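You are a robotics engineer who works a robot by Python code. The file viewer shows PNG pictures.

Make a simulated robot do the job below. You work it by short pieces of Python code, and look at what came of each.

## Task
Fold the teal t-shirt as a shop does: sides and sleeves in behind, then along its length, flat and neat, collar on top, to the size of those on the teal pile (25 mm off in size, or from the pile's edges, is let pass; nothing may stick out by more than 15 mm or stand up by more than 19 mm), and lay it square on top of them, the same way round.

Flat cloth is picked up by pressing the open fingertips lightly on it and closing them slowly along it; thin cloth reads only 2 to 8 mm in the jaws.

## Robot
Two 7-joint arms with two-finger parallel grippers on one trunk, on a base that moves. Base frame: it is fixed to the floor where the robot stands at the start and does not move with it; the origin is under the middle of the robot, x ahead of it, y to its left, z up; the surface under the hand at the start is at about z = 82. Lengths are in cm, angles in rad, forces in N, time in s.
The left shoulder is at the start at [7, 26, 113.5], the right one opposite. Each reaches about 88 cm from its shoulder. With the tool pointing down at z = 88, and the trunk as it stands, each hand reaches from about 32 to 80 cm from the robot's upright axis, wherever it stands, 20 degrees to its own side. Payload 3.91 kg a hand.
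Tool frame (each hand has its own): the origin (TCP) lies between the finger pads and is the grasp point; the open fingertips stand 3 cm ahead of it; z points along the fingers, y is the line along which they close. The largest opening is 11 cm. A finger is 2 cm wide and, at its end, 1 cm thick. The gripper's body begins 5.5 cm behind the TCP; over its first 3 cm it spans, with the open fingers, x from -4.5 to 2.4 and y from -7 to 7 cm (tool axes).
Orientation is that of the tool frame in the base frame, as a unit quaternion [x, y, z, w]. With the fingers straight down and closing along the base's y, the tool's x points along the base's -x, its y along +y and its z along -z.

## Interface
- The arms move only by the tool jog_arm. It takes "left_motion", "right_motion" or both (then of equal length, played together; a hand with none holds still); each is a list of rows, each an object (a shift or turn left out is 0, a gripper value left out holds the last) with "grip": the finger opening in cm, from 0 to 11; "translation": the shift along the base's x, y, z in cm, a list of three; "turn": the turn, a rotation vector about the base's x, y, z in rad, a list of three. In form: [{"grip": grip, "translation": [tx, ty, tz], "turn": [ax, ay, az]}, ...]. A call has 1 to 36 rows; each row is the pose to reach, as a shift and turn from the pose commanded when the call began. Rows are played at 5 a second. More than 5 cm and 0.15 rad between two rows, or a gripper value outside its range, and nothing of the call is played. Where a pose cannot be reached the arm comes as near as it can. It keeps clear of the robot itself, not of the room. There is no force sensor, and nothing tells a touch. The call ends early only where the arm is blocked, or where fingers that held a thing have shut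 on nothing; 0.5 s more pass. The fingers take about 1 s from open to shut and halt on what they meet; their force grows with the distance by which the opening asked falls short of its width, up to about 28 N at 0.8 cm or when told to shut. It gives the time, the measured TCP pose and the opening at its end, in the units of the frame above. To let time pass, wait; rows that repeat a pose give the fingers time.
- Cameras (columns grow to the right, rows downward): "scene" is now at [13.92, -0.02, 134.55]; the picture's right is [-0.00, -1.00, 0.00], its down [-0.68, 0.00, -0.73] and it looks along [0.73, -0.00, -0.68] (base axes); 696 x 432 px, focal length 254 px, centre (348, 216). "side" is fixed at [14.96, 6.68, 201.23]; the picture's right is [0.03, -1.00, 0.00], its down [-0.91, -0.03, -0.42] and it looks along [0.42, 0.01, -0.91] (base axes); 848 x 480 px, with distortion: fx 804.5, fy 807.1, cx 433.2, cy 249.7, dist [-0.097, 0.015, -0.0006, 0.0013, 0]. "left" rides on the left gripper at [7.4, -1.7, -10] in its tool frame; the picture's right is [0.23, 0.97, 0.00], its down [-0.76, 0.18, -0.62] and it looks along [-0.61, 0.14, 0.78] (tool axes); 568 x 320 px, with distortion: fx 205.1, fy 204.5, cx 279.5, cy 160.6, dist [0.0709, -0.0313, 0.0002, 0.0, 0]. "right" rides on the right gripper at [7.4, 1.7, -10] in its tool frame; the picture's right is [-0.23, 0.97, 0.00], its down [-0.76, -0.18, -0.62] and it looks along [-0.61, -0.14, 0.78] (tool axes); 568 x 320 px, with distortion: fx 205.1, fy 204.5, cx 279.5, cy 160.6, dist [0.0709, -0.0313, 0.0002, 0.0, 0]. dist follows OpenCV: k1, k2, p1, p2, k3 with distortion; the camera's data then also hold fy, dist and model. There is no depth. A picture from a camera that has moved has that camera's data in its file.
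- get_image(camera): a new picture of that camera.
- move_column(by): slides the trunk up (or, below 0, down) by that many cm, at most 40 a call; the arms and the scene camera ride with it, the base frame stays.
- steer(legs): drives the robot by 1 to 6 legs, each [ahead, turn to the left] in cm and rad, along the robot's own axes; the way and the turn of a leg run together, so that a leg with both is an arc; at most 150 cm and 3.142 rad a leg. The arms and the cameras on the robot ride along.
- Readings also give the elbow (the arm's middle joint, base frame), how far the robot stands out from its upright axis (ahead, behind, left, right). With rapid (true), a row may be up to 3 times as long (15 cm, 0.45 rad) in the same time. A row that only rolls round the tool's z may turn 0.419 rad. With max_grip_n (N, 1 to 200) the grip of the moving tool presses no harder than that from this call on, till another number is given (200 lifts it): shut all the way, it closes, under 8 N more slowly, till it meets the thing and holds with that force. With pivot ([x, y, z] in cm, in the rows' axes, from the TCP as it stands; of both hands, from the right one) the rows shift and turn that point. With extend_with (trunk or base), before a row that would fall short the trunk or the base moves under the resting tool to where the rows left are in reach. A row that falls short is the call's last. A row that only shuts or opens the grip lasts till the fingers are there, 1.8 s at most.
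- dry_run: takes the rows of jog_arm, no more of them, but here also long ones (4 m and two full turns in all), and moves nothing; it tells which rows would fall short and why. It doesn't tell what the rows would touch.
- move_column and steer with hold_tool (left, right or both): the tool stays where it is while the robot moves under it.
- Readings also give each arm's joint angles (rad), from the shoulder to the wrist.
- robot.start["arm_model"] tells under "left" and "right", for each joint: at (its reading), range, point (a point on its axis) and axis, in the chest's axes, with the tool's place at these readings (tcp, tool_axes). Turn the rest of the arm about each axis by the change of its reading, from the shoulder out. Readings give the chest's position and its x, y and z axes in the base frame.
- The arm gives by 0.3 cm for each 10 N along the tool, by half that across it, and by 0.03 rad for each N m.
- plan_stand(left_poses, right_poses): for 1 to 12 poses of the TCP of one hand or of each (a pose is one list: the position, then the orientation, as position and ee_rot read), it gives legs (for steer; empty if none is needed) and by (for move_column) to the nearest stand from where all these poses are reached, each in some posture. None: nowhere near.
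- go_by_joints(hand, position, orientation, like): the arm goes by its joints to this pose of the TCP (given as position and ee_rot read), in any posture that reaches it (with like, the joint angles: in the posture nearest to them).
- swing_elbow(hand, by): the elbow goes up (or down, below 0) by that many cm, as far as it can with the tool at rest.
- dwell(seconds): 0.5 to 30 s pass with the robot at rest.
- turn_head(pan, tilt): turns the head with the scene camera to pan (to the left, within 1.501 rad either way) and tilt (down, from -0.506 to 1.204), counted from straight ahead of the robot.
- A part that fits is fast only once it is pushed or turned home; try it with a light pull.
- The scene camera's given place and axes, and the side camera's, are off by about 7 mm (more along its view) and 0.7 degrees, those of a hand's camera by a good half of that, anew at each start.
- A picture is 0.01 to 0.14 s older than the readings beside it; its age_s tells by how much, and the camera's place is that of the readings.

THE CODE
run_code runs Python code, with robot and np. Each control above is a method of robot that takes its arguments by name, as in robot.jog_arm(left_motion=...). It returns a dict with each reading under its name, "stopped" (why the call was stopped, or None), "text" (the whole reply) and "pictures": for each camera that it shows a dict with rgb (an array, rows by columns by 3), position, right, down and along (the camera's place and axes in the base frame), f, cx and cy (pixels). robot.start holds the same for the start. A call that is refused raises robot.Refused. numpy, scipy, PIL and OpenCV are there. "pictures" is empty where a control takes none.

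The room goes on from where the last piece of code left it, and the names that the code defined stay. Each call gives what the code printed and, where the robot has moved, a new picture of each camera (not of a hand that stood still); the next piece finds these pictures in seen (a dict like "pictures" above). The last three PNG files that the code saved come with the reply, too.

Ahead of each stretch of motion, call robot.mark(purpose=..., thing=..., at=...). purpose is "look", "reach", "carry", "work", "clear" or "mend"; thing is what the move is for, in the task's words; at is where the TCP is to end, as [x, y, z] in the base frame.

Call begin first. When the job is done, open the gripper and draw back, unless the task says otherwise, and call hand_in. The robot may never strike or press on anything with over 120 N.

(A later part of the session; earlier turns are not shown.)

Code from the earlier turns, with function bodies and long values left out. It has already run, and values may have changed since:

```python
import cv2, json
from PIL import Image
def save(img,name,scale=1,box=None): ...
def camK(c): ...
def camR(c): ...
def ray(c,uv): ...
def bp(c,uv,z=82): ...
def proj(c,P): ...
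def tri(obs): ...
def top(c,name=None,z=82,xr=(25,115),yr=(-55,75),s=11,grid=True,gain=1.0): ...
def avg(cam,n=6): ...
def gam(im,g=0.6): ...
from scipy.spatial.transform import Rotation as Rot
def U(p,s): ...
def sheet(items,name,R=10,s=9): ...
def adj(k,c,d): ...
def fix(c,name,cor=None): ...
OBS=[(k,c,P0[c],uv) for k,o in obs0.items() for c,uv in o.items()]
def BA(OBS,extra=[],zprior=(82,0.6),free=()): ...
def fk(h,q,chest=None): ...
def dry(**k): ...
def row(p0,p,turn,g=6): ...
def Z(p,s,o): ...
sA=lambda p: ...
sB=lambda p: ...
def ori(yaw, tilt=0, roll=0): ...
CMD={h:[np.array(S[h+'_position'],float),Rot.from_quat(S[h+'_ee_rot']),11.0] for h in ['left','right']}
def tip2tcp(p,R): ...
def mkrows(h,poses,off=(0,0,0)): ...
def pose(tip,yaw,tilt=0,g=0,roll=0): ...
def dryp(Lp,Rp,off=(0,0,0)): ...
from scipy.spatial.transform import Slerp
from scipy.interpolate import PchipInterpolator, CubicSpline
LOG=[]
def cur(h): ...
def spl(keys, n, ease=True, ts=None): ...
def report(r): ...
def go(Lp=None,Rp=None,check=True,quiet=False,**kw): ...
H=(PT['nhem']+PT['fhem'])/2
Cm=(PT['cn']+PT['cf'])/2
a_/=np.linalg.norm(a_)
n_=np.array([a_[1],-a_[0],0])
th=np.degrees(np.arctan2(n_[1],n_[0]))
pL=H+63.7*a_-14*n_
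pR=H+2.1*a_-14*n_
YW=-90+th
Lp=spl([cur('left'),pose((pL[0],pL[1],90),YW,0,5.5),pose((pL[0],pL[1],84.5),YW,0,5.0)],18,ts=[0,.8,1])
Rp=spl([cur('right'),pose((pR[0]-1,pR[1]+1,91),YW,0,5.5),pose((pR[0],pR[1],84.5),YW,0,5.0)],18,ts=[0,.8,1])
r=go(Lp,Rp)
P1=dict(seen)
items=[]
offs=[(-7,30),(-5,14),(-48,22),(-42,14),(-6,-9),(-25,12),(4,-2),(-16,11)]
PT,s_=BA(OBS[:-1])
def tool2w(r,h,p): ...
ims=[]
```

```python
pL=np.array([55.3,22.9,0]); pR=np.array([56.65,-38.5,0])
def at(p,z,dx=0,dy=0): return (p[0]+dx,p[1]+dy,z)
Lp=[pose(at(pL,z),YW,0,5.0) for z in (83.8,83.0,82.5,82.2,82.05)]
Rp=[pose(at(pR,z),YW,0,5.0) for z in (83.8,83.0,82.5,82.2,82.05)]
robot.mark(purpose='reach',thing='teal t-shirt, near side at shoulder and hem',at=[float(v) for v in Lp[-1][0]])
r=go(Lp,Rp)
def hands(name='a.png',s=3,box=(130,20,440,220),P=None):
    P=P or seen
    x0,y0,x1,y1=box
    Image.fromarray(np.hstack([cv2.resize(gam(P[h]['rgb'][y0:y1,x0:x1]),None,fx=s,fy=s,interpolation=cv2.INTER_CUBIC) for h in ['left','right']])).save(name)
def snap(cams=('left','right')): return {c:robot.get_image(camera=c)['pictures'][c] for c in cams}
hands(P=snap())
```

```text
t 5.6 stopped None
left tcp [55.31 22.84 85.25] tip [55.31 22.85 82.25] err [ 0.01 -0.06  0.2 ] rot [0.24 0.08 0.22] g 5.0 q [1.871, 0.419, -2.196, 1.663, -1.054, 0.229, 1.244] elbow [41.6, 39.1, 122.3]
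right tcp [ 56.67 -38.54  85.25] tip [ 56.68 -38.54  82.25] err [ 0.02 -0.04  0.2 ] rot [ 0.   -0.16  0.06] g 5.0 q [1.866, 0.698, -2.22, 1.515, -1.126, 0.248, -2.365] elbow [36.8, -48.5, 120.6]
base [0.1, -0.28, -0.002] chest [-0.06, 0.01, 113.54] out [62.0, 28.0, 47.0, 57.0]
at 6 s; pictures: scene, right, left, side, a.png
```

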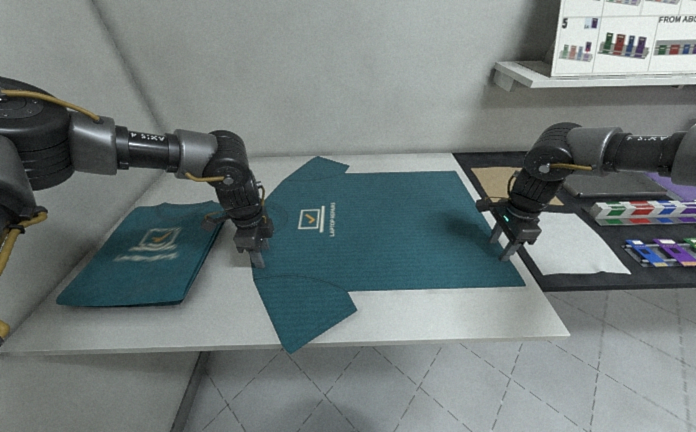

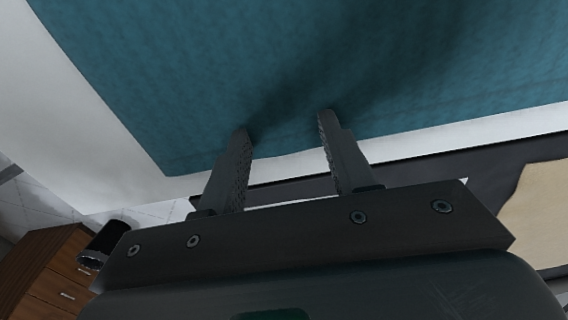

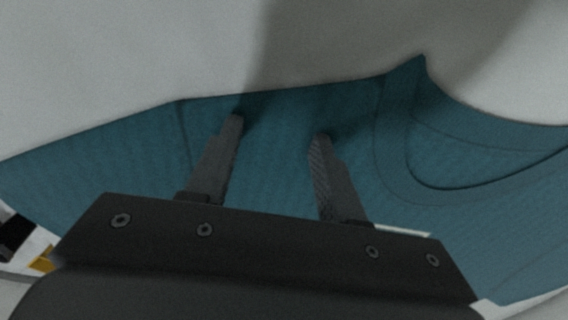

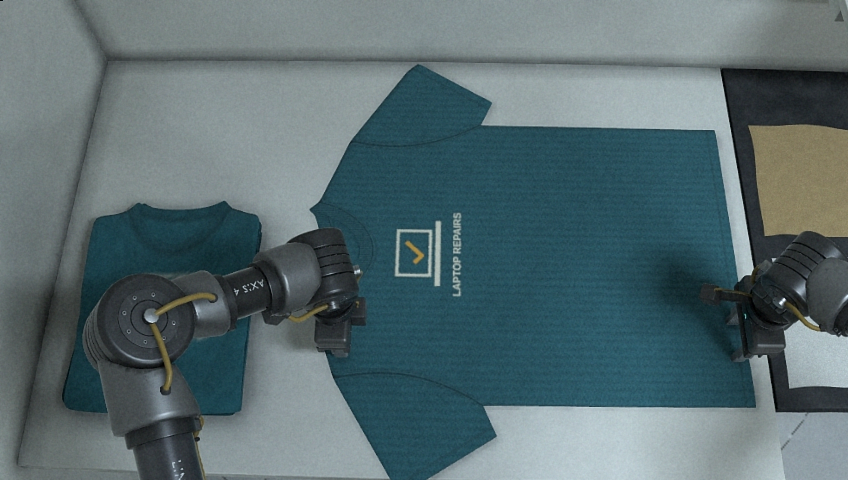

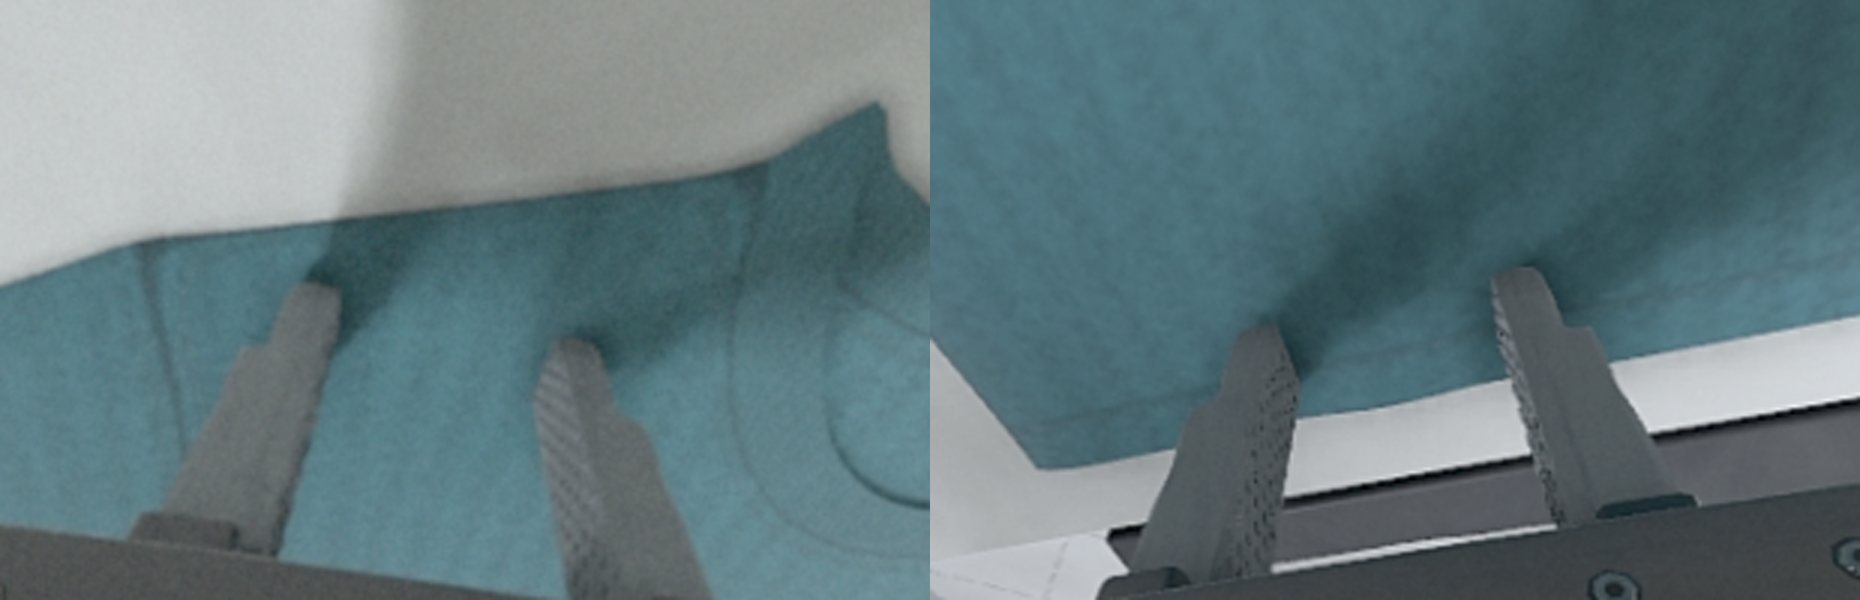

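```python
gs=[4.5,4.0,3.5,3.0,2.5,2.0,1.5,0.8,0,0]
robot.mark(purpose='work',thing='teal t-shirt, pinch the near fold line',at=[float(v) for v in CMD['left'][0]])
r=go([pose(at(pL,82.05),YW,0,g) for g in gs],[pose(at(pR,82.05),YW,0,g) for g in gs])
hands(P=snap())
```

```text
t 14.1 stopped None
left tcp [55.25 22.85 85.24] tip [55.25 22.85 82.24] err [-0.05 -0.05  0.19] rot [ 0.08 -0.08  0.06] g 0.88 q [1.871, 0.422, -2.194, 1.67, -1.054, 0.222, 1.244] elbow [41.5, 39.2, 122.3]
right tcp [ 56.69 -38.43  85.27] tip [ 56.7  -38.43  82.27] err [0.04 0.07 0.22] rot [-0.08 -0.24  0.06] g 0.37 q [1.866, 0.696, -2.218, 1.517, -1.127, 0.246, -2.361] elbow [36.8, -48.4, 120.7]
base [0.1, -0.28, -0.002] chest [-0.06, 0.01, 113.53] out [62.0, 28.0, 47.0, 57.0]
at 14 s; pictures: scene, right, left, side, a.png
```

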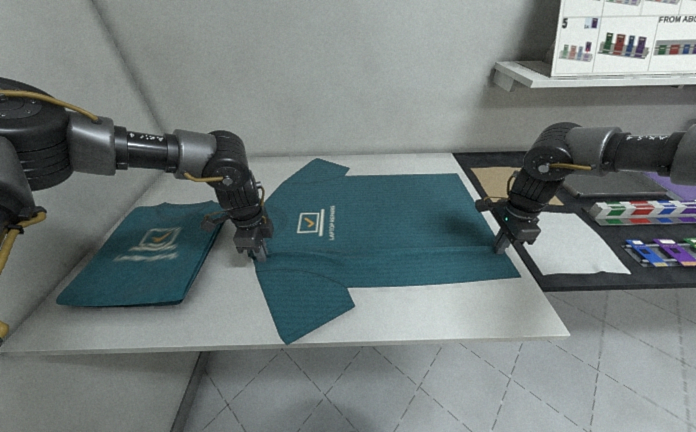

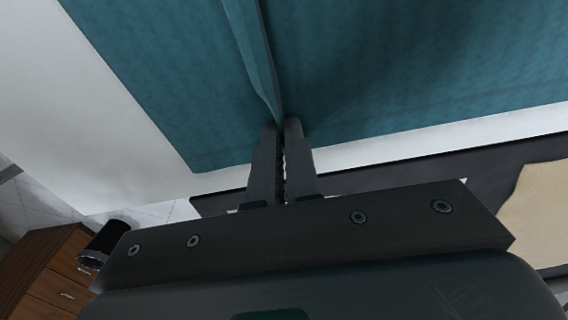

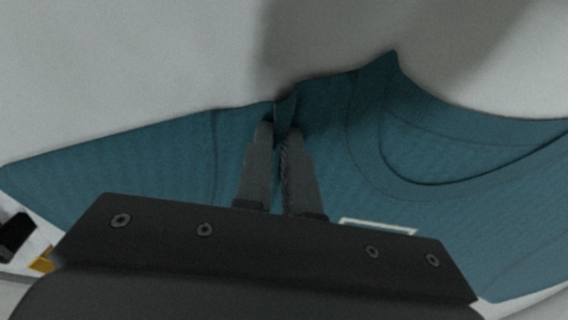

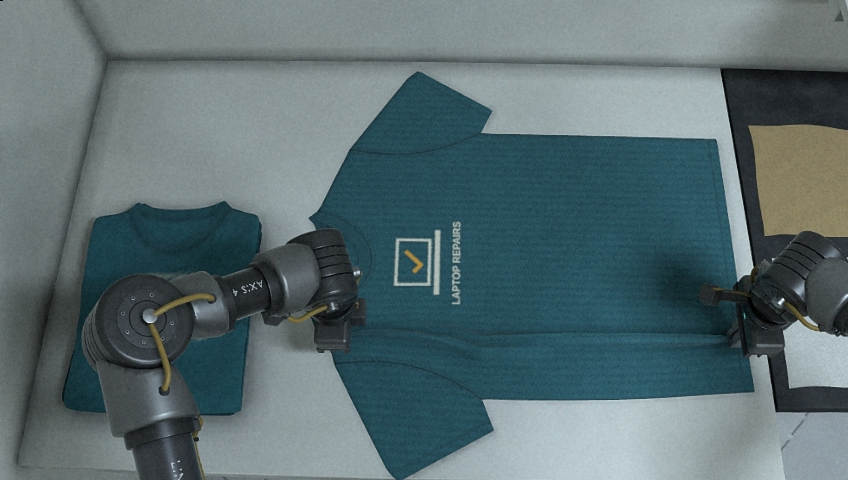

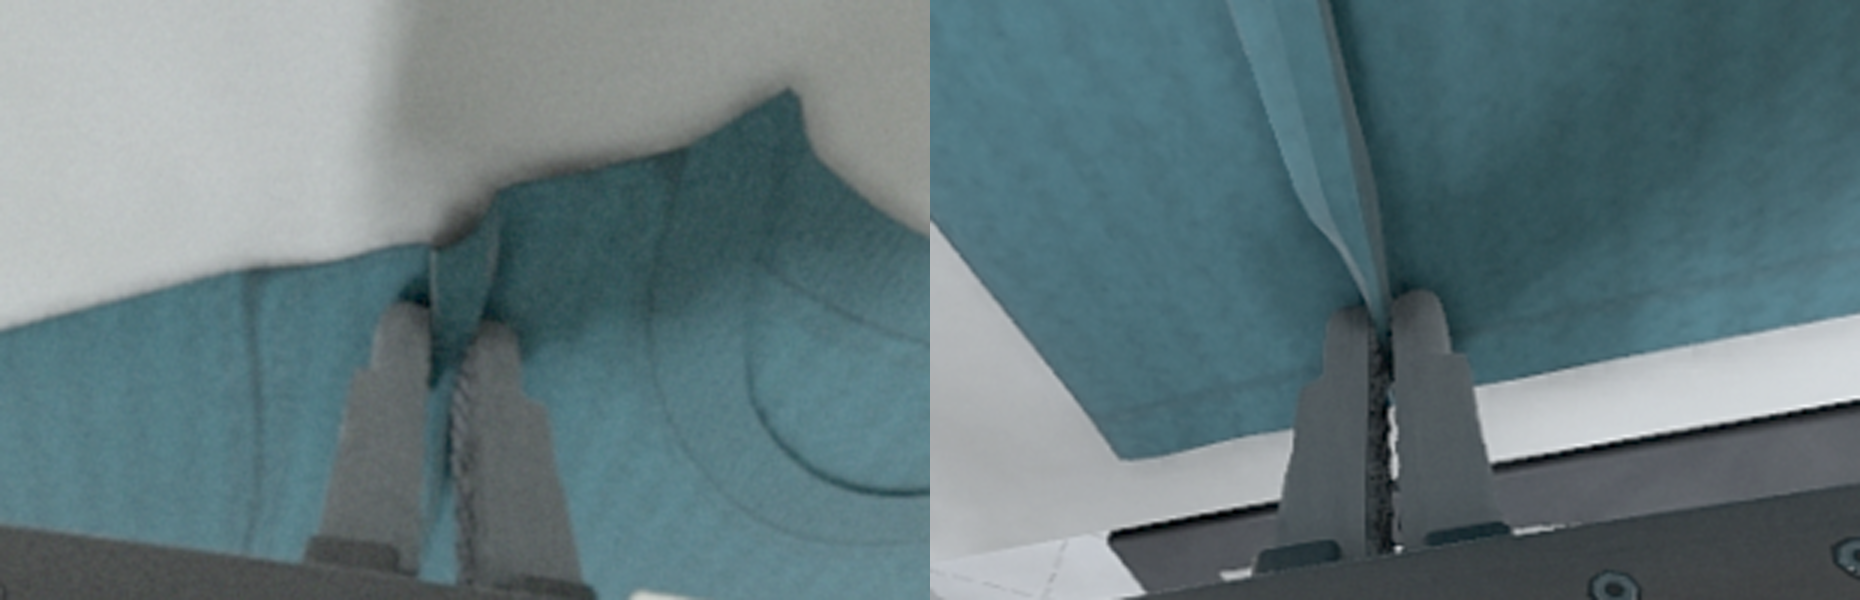

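```python
def both(keys,n,pL,pR,ease=True,ts=None,yaw=None):
    # keys: (dx from the pinch point, tip z, tilt, grip, spread)
    yaw=YW if yaw is None else yaw
    Lk=[cur('left')]+[pose(at(pL,z,dx,sp/2),yaw,t,g) for dx,z,t,g,sp in keys]
    Rk=[cur('right')]+[pose(at(pR,z,dx,-sp/2),yaw,t,g) for dx,z,t,g,sp in keys]
    return spl(Lk,n,ease,ts),spl(Rk,n,ease,ts)
Lp,Rp=both([(0.7,85,0,0,0.2),(6,96,10,0,0.4)],11,pL,pR)
robot.mark(purpose='work',thing='teal t-shirt, fold the near side and sleeve in behind',at=[float(v) for v in Lp[-1][0]])
r=go(Lp,Rp)
save(gam(robot.get_image(camera='scene')['pictures']['scene']['rgb']),'a.png',4,(180,100,600,380))
```

```text
t 16.7 stopped None
left tcp [60.78 23.04 98.97] tip [61.3  23.04 96.02] err [ 0.   -0.06  0.02] rot [-0.03 -0.07 -0.1 ] g 0.37 q [2.103, 0.415, -2.143, 1.587, -1.141, 0.318, 1.171] elbow [38.6, 38.9, 130.1]
right tcp [ 62.14 -38.72  98.93] tip [ 62.67 -38.72  95.98] err [ 0.01 -0.02 -0.02] rot [-0.04 -0.23  0.06] g 0.37 q [2.087, 0.667, -2.169, 1.417, -1.229, 0.318, -2.44] elbow [35.1, -47.4, 127.4]
base [0.1, -0.28, -0.002] chest [0.03, 0.0, 113.44] out [67.0, 28.0, 47.0, 56.0]
at 17 s; pictures: scene, right, left, side, a.png
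```

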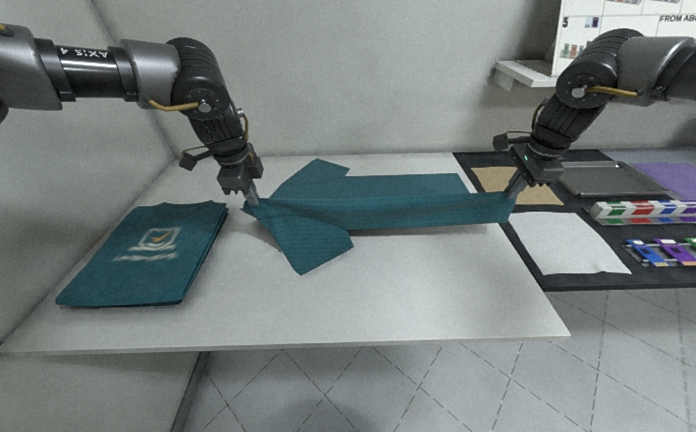

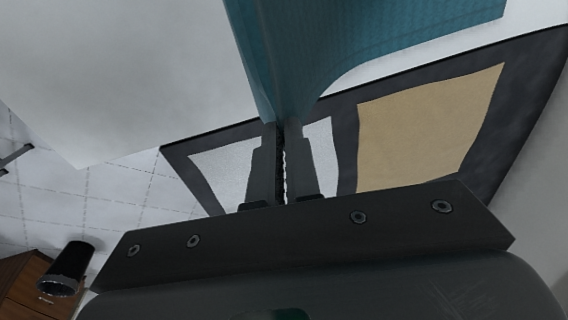

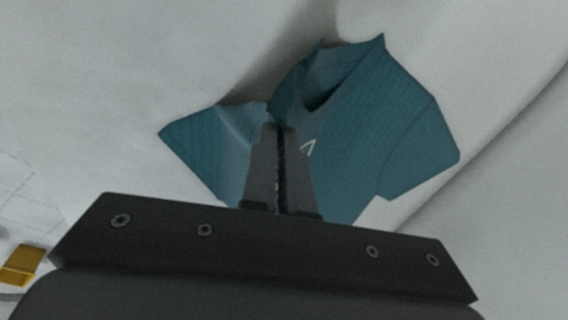

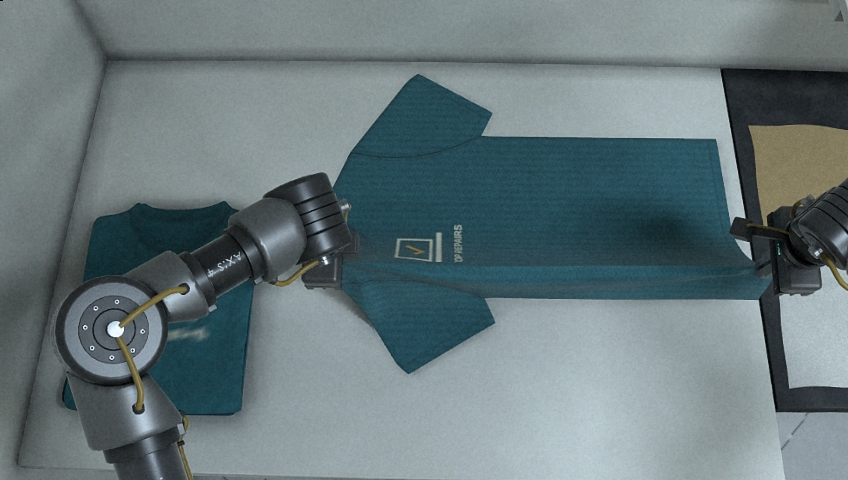

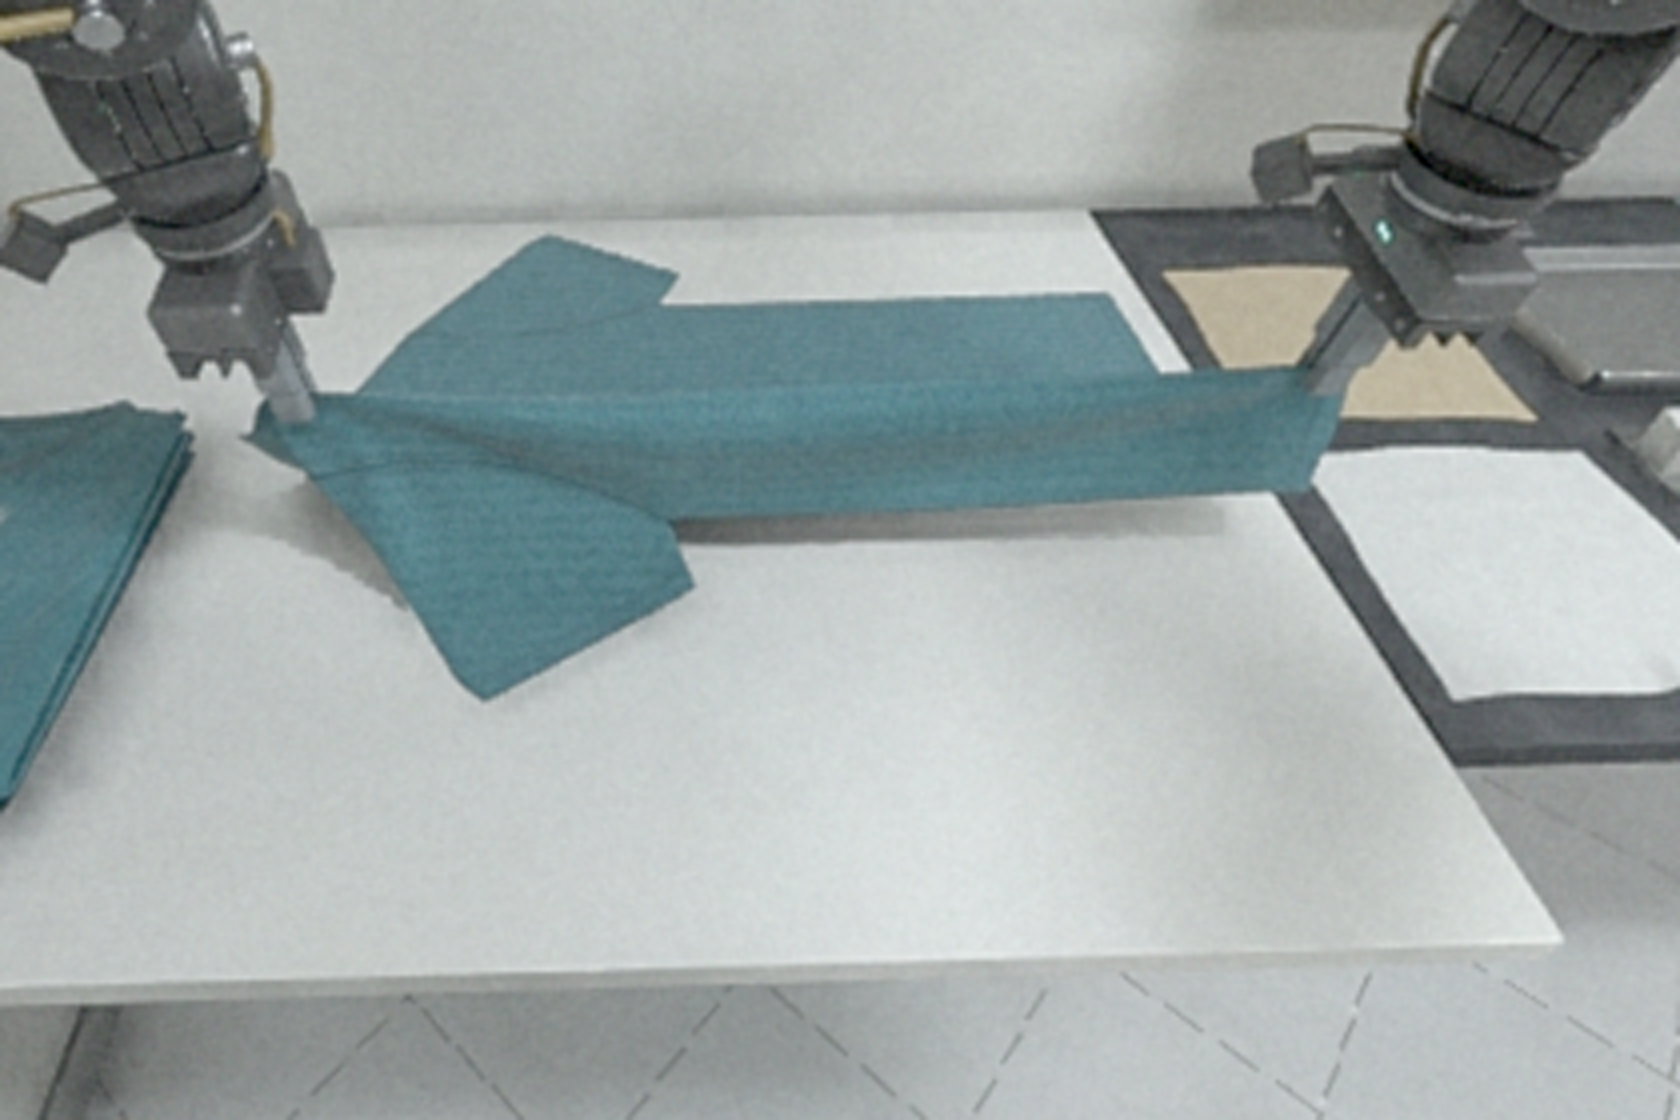

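```python
Lp,Rp=both([(11.5,104,17,0,0.4),(18,109,22,0,0.4)],13,pL,pR)
robot.mark(purpose='work',thing='teal t-shirt, fold the near side and sleeve in behind',at=[float(v) for v in Lp[-1][0]])
r=go(Lp,Rp)
Q=snap(('scene','left','right','side'))
save(gam(Q['scene']['rgb']),'a.png',4,(180,70,600,320)); hands('b.png',P=Q,box=(130,0,440,220))
```

```text
t 20.4 stopped None
left tcp [ 72.15  23.09 111.74] tip [ 73.29  23.09 108.96] err [-0.03 -0.01 -0.04] rot [ 0.03 -0.27  0.01] g 0.37 q [2.183, 0.199, -2.244, 0.993, -1.141, 0.517, 0.859] elbow [38.9, 31.1, 133.4]
right tcp [ 73.57 -38.63 111.78] tip [ 74.7  -38.62 109.  ] err [ 0.04  0.07 -0.  ] rot [ 0.17 -0.09  0.12] g 0.37 q [2.115, 0.333, -2.334, 0.684, -1.197, 0.639, -2.752] elbow [39.3, -36.3, 130.5]
base [0.1, -0.28, -0.002] chest [0.04, -0.0, 113.38] out [77.0, 28.0, 40.0, 44.0]
at 21 s; pictures: scene, right, left, side, a.png, b.png
```

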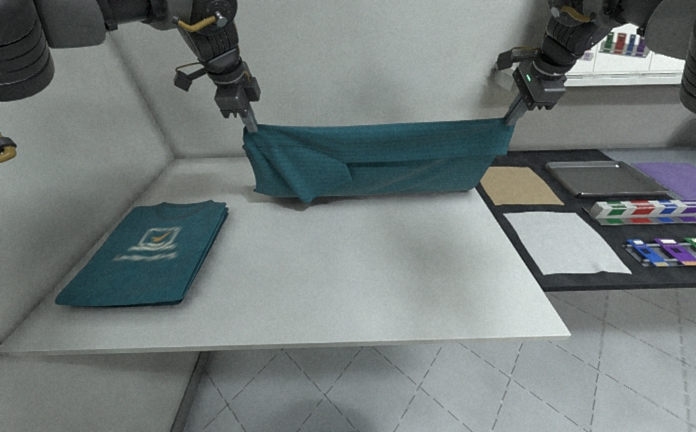

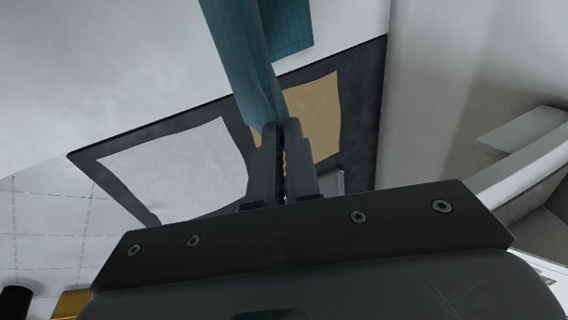

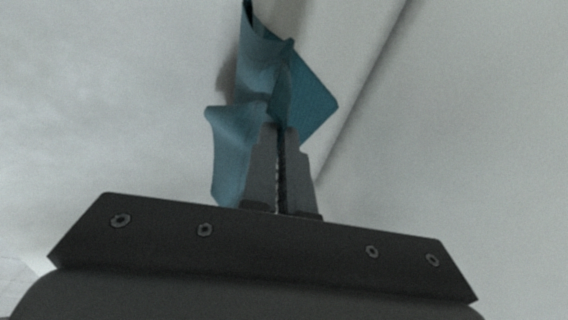

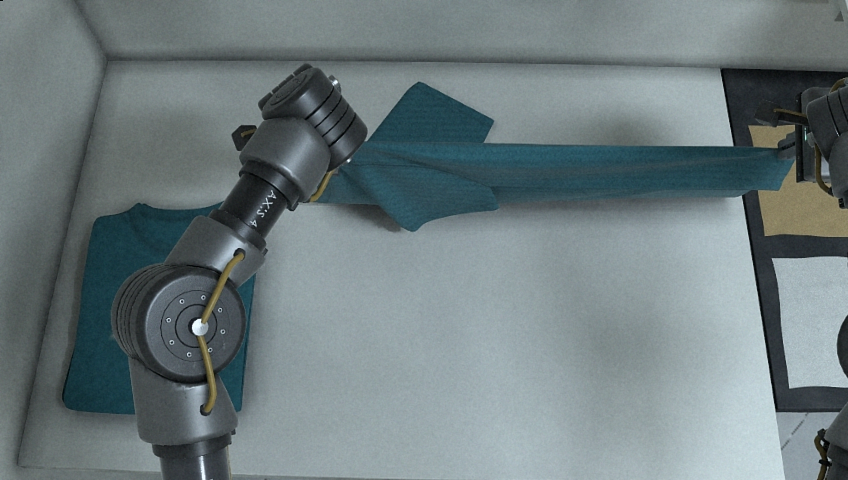

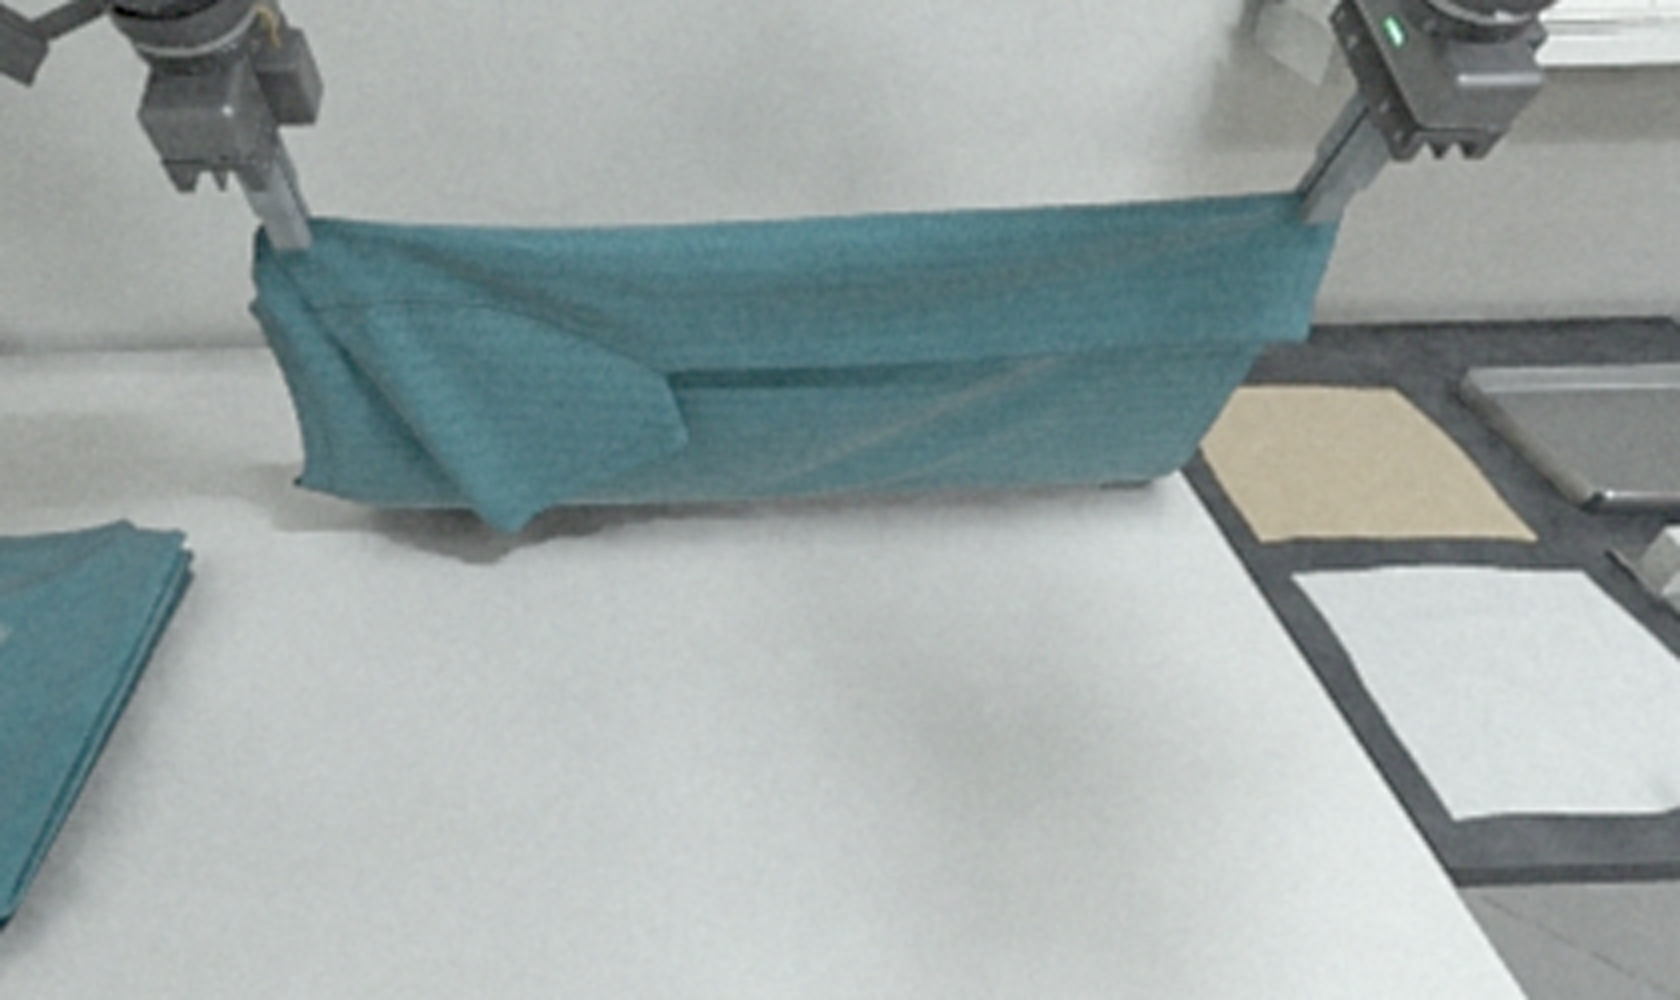

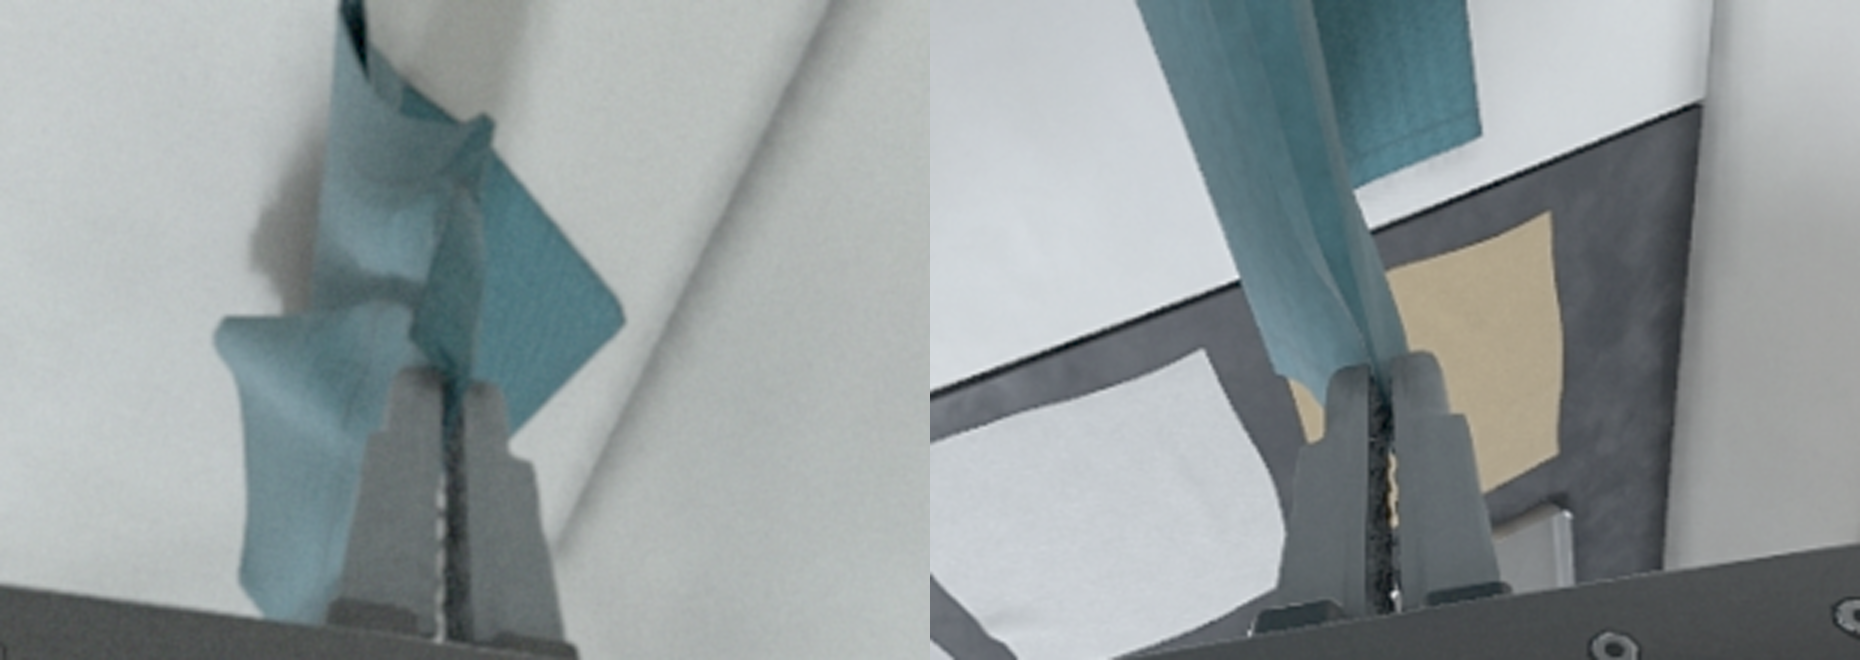

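```python
G={k:fix(Q[k],k) for k in Q}
sA=lambda p:Z(p,4,(180,70))
for k,(a,b) in {'tip':((516,535),(414,231)),'low':((686,446),(498,208)),'pit':((667,374),(495,190)),'hem':((1305,340),(780,190))}.items():
    print(k,tri([(G['scene'],sA(a)),(G['side'],b)]))
save(gam(Q['side']['rgb']),'a.png',3,(280,60,848,260))
```

```text
tip (array([71.42, 12.1 , 86.59]), [array([-0.1,  0. ]), array([ 0.3, -0.1])])
low (array([72.15, -0.61, 93.88]), [array([ 0.1, -0. ]), array([-0.2,  0. ])])
pit (array([71.88,  0.43, 99.81]), [array([ 0.8, -0.1]), array([-1.5,  0.1])])
hem (array([ 72.9 , -40.95, 101.1 ]), [array([0.1, 0. ]), array([-0.2, -0.1])])
at 21 s; pictures: a.png
```

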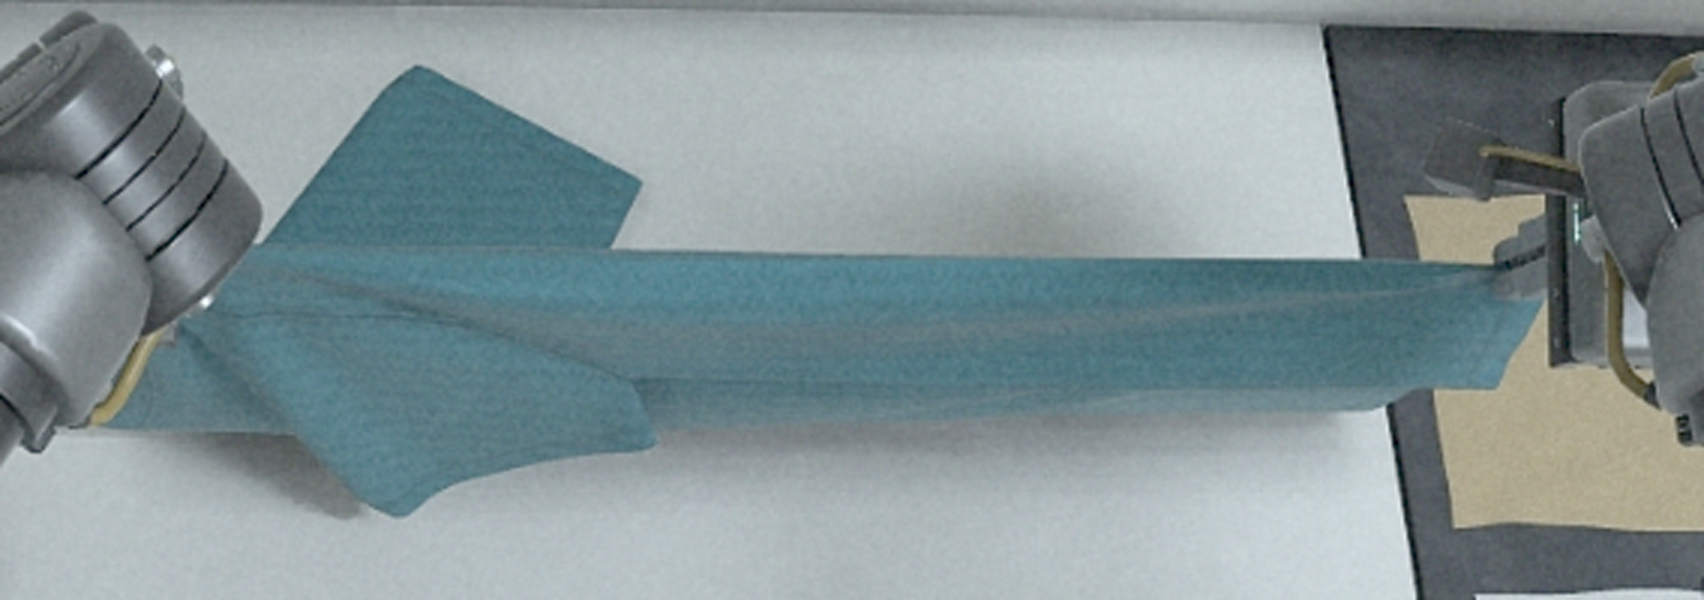

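```python
Lp,Rp=both([(17.2,105.6,22,0,0.4),(14,103.4,22,0,0.4),(10,100.5,22,0,0.4)],10,pL,pR)
robot.mark(purpose='work',thing='teal t-shirt, fold the near side and sleeve in behind',at=[float(v) for v in Lp[-1][0]])
r=go(Lp,Rp)
Q=snap(('scene','left','right','side'))
save(gam(Q['scene']['rgb']),'a.png',4,(180,90,600,320)); hands('b.png',P=Q,box=(130,0,440,220))
```

```text
t 24.0 stopped None
left tcp [ 64.19  23.1  103.29] tip [ 65.31  23.1  100.51] err [0.01 0.   0.01] rot [0.01 0.06 0.09] g 0.37 q [2.145, 0.438, -2.093, 1.587, -1.129, 0.168, 1.166] elbow [37.6, 39.6, 131.3]
right tcp [ 65.52 -38.65 103.24] tip [ 66.65 -38.64 100.46] err [-0.01  0.05 -0.04] rot [ 0.07 -0.19  0.18] g 0.37 q [2.129, 0.703, -2.108, 1.438, -1.162, 0.185, -2.431] elbow [33.8, -48.5, 128.2]
base [0.1, -0.28, -0.002] chest [0.04, -0.0, 113.38] out [69.0, 28.0, 48.0, 57.0]
at 24 s; pictures: scene, right, left, side, a.png, b.png
```

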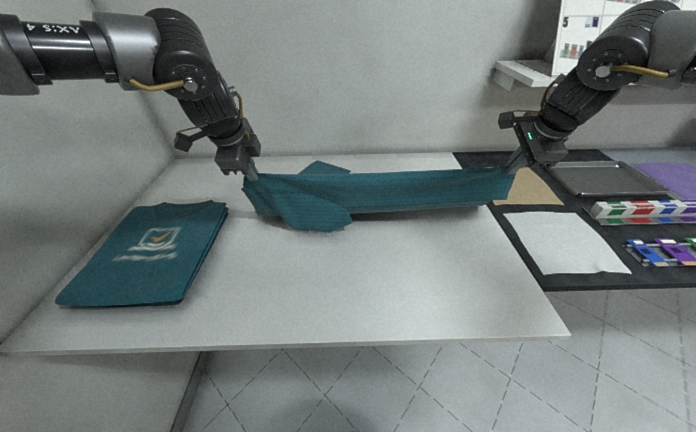

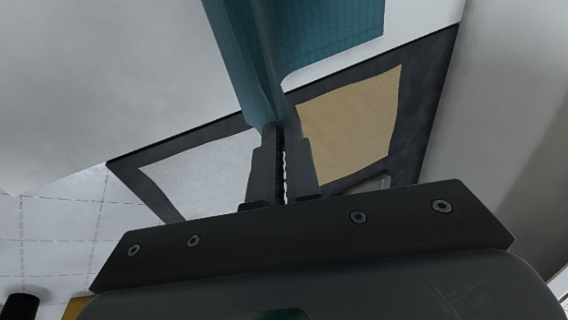

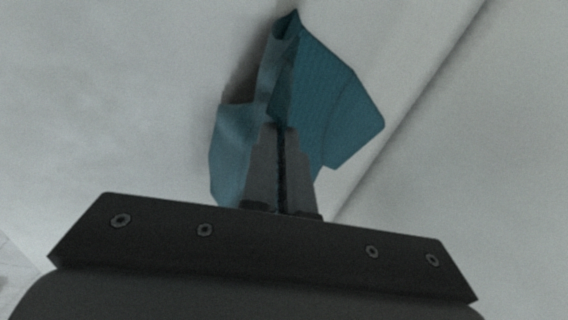

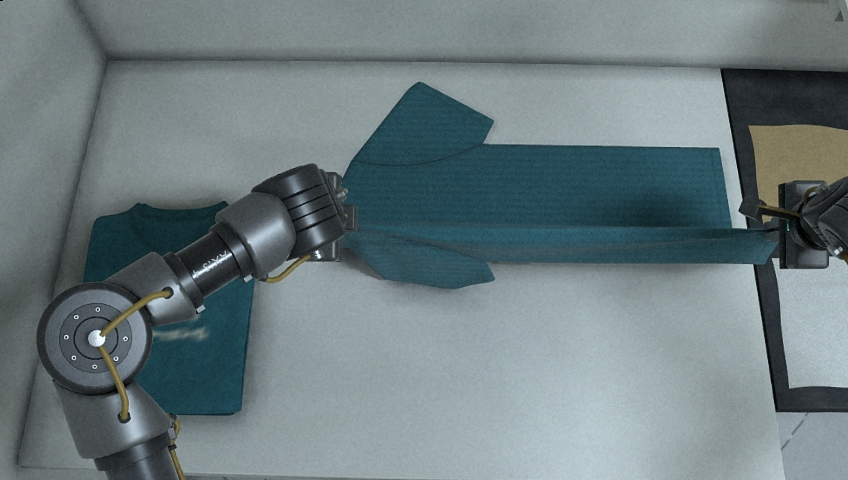

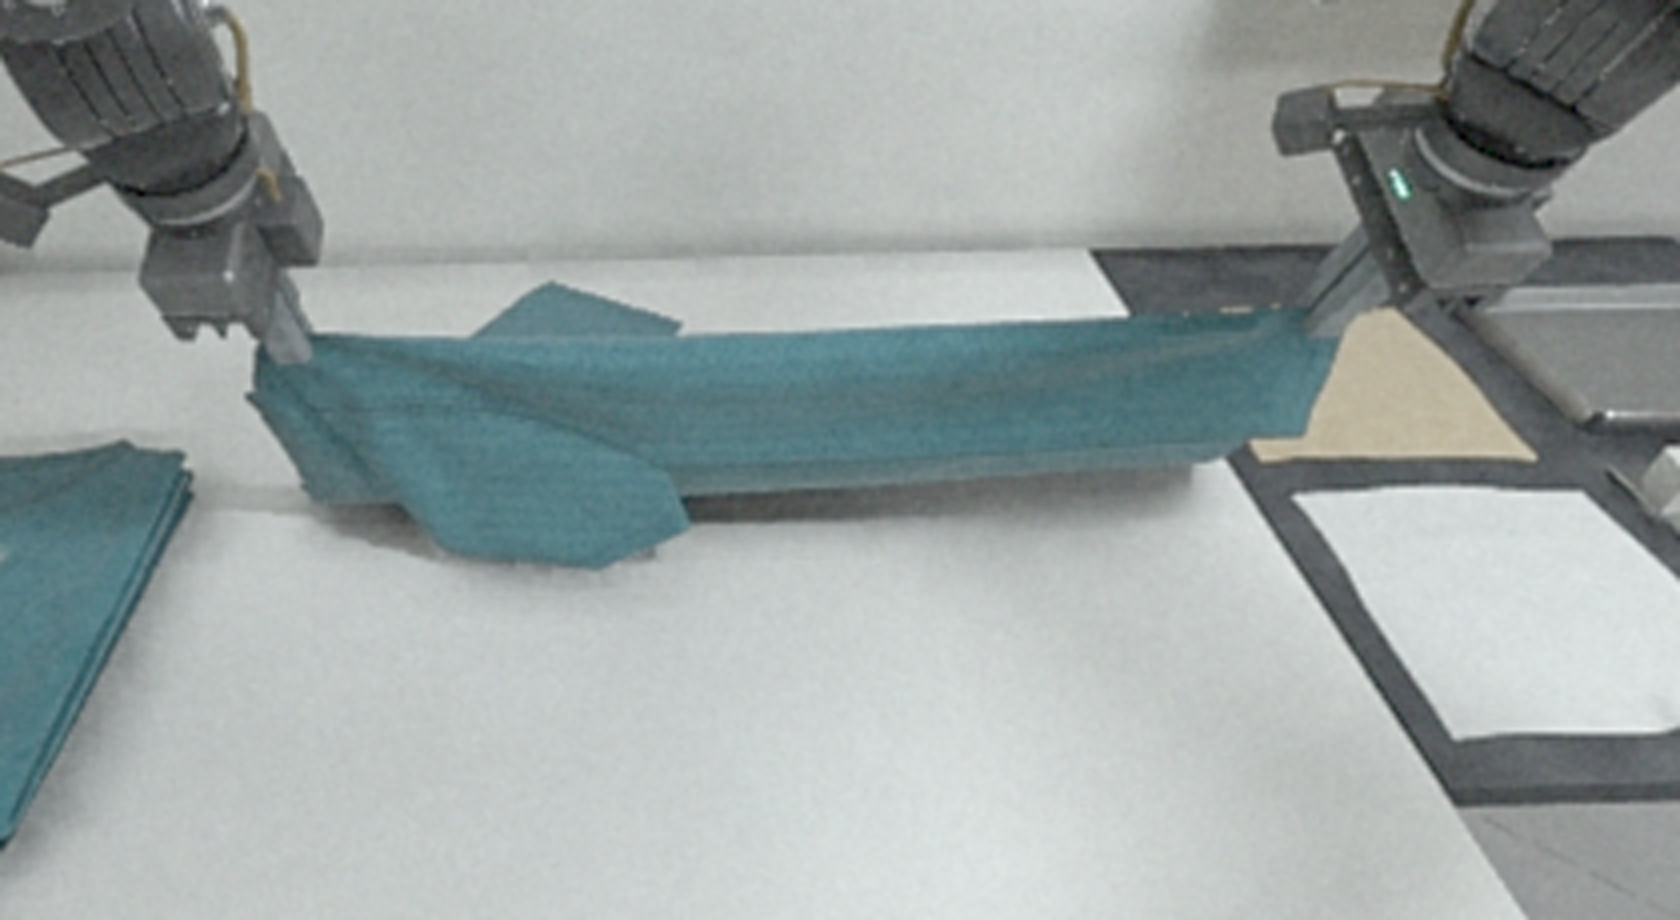

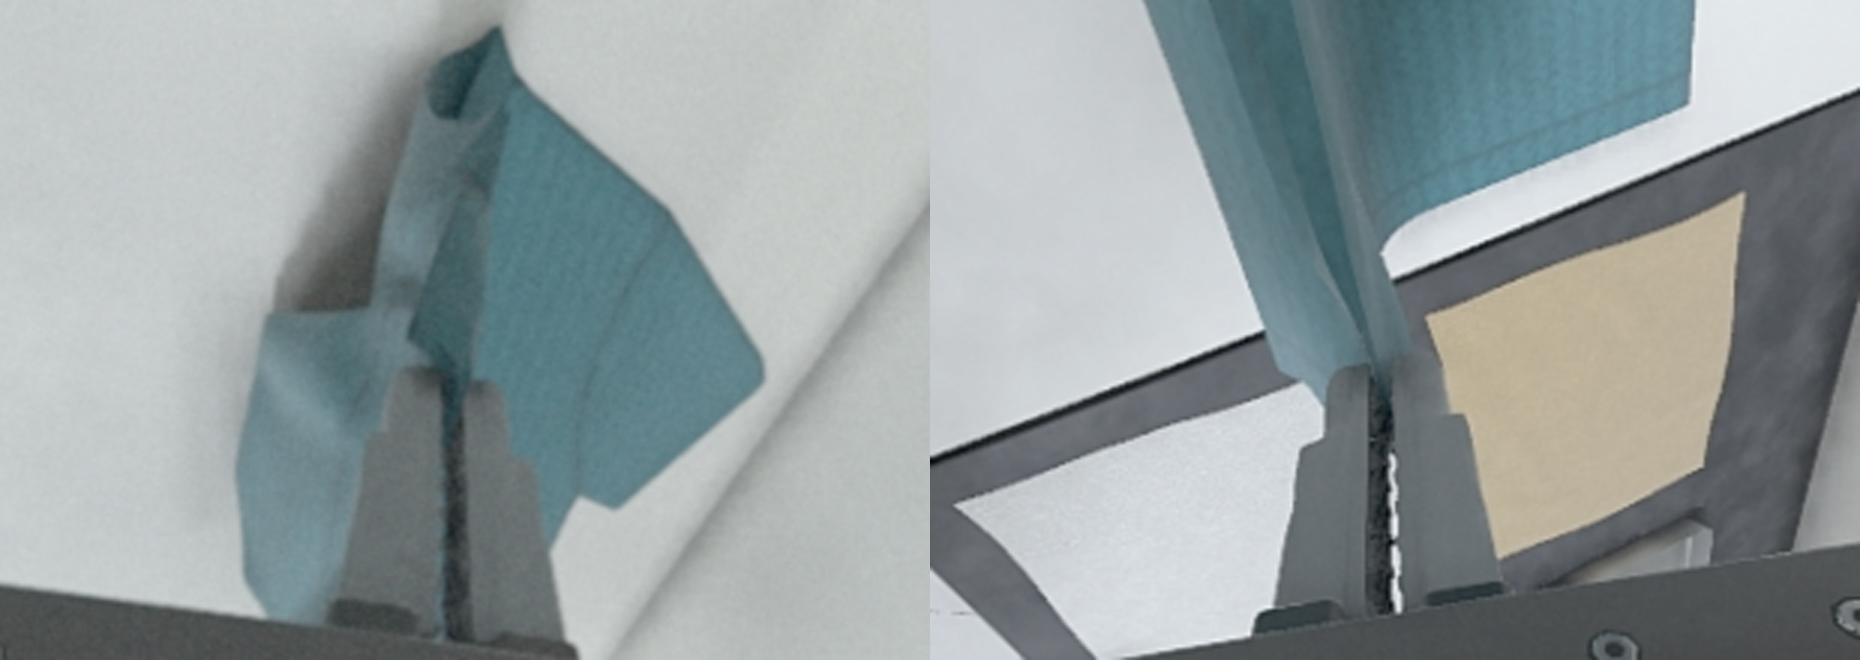

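```python
Lp,Rp=both([(5,96,22,0,0.4),(1.2,91.6,22,0,0.4),(-3.5,88.6,22,0,0.4)],13,pL,pR)
robot.mark(purpose='work',thing='teal t-shirt, fold the near side and sleeve in behind',at=[float(v) for v in Lp[-1][0]])
r=go(Lp,Rp)
Q=snap(('scene','left','right','side'))
save(gam(Q['scene']['rgb']),'a.png',4,(180,120,600,330)); hands('b.png',P=Q,box=(130,0,440,220))
for t in (22,30):
    dryp(*both([(-7,85.6,t,0,0.4),(-10.5,83.0,t,0,0.4),(-12,83.0,t,0,0.4)],6,pL,pR))
```

```text
t 27.4 stopped None
left tcp [50.66 23.05 91.41] tip [51.78 23.05 88.63] err [-0.02 -0.05  0.03] rot [0.01 0.06 0.09] g 0.37 q [2.016, 0.56, -2.115, 2.196, -1.115, -0.246, 1.59] elbow [37.9, 43.9, 126.4]
right tcp [ 52.   -38.69  91.39] tip [ 53.13 -38.68  88.61] err [-0.03  0.01  0.01] rot [ 0.07 -0.19  0.18] g 0.37 q [2.061, 0.993, -2.178, 2.07, -1.077, -0.19, -2.157] elbow [28.0, -56.3, 122.6]
base [0.1, -0.28, -0.002] chest [0.01, -0.0, 113.42] out [55.0, 28.0, 52.0, 64.0]
every row is in reach
left hand would fall short: row 6 (row 6: joint 3, 4 at its end (1 is at the shoulder); short by 0.7 cm and 0.0 rad; the last pose is in reach with the trunk moved by 5.0 cm; with extend_with the robot looks for a place from which the rows are in reach)
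at 28 s; pictures: scene, right, left, side, a.png, b.png
```

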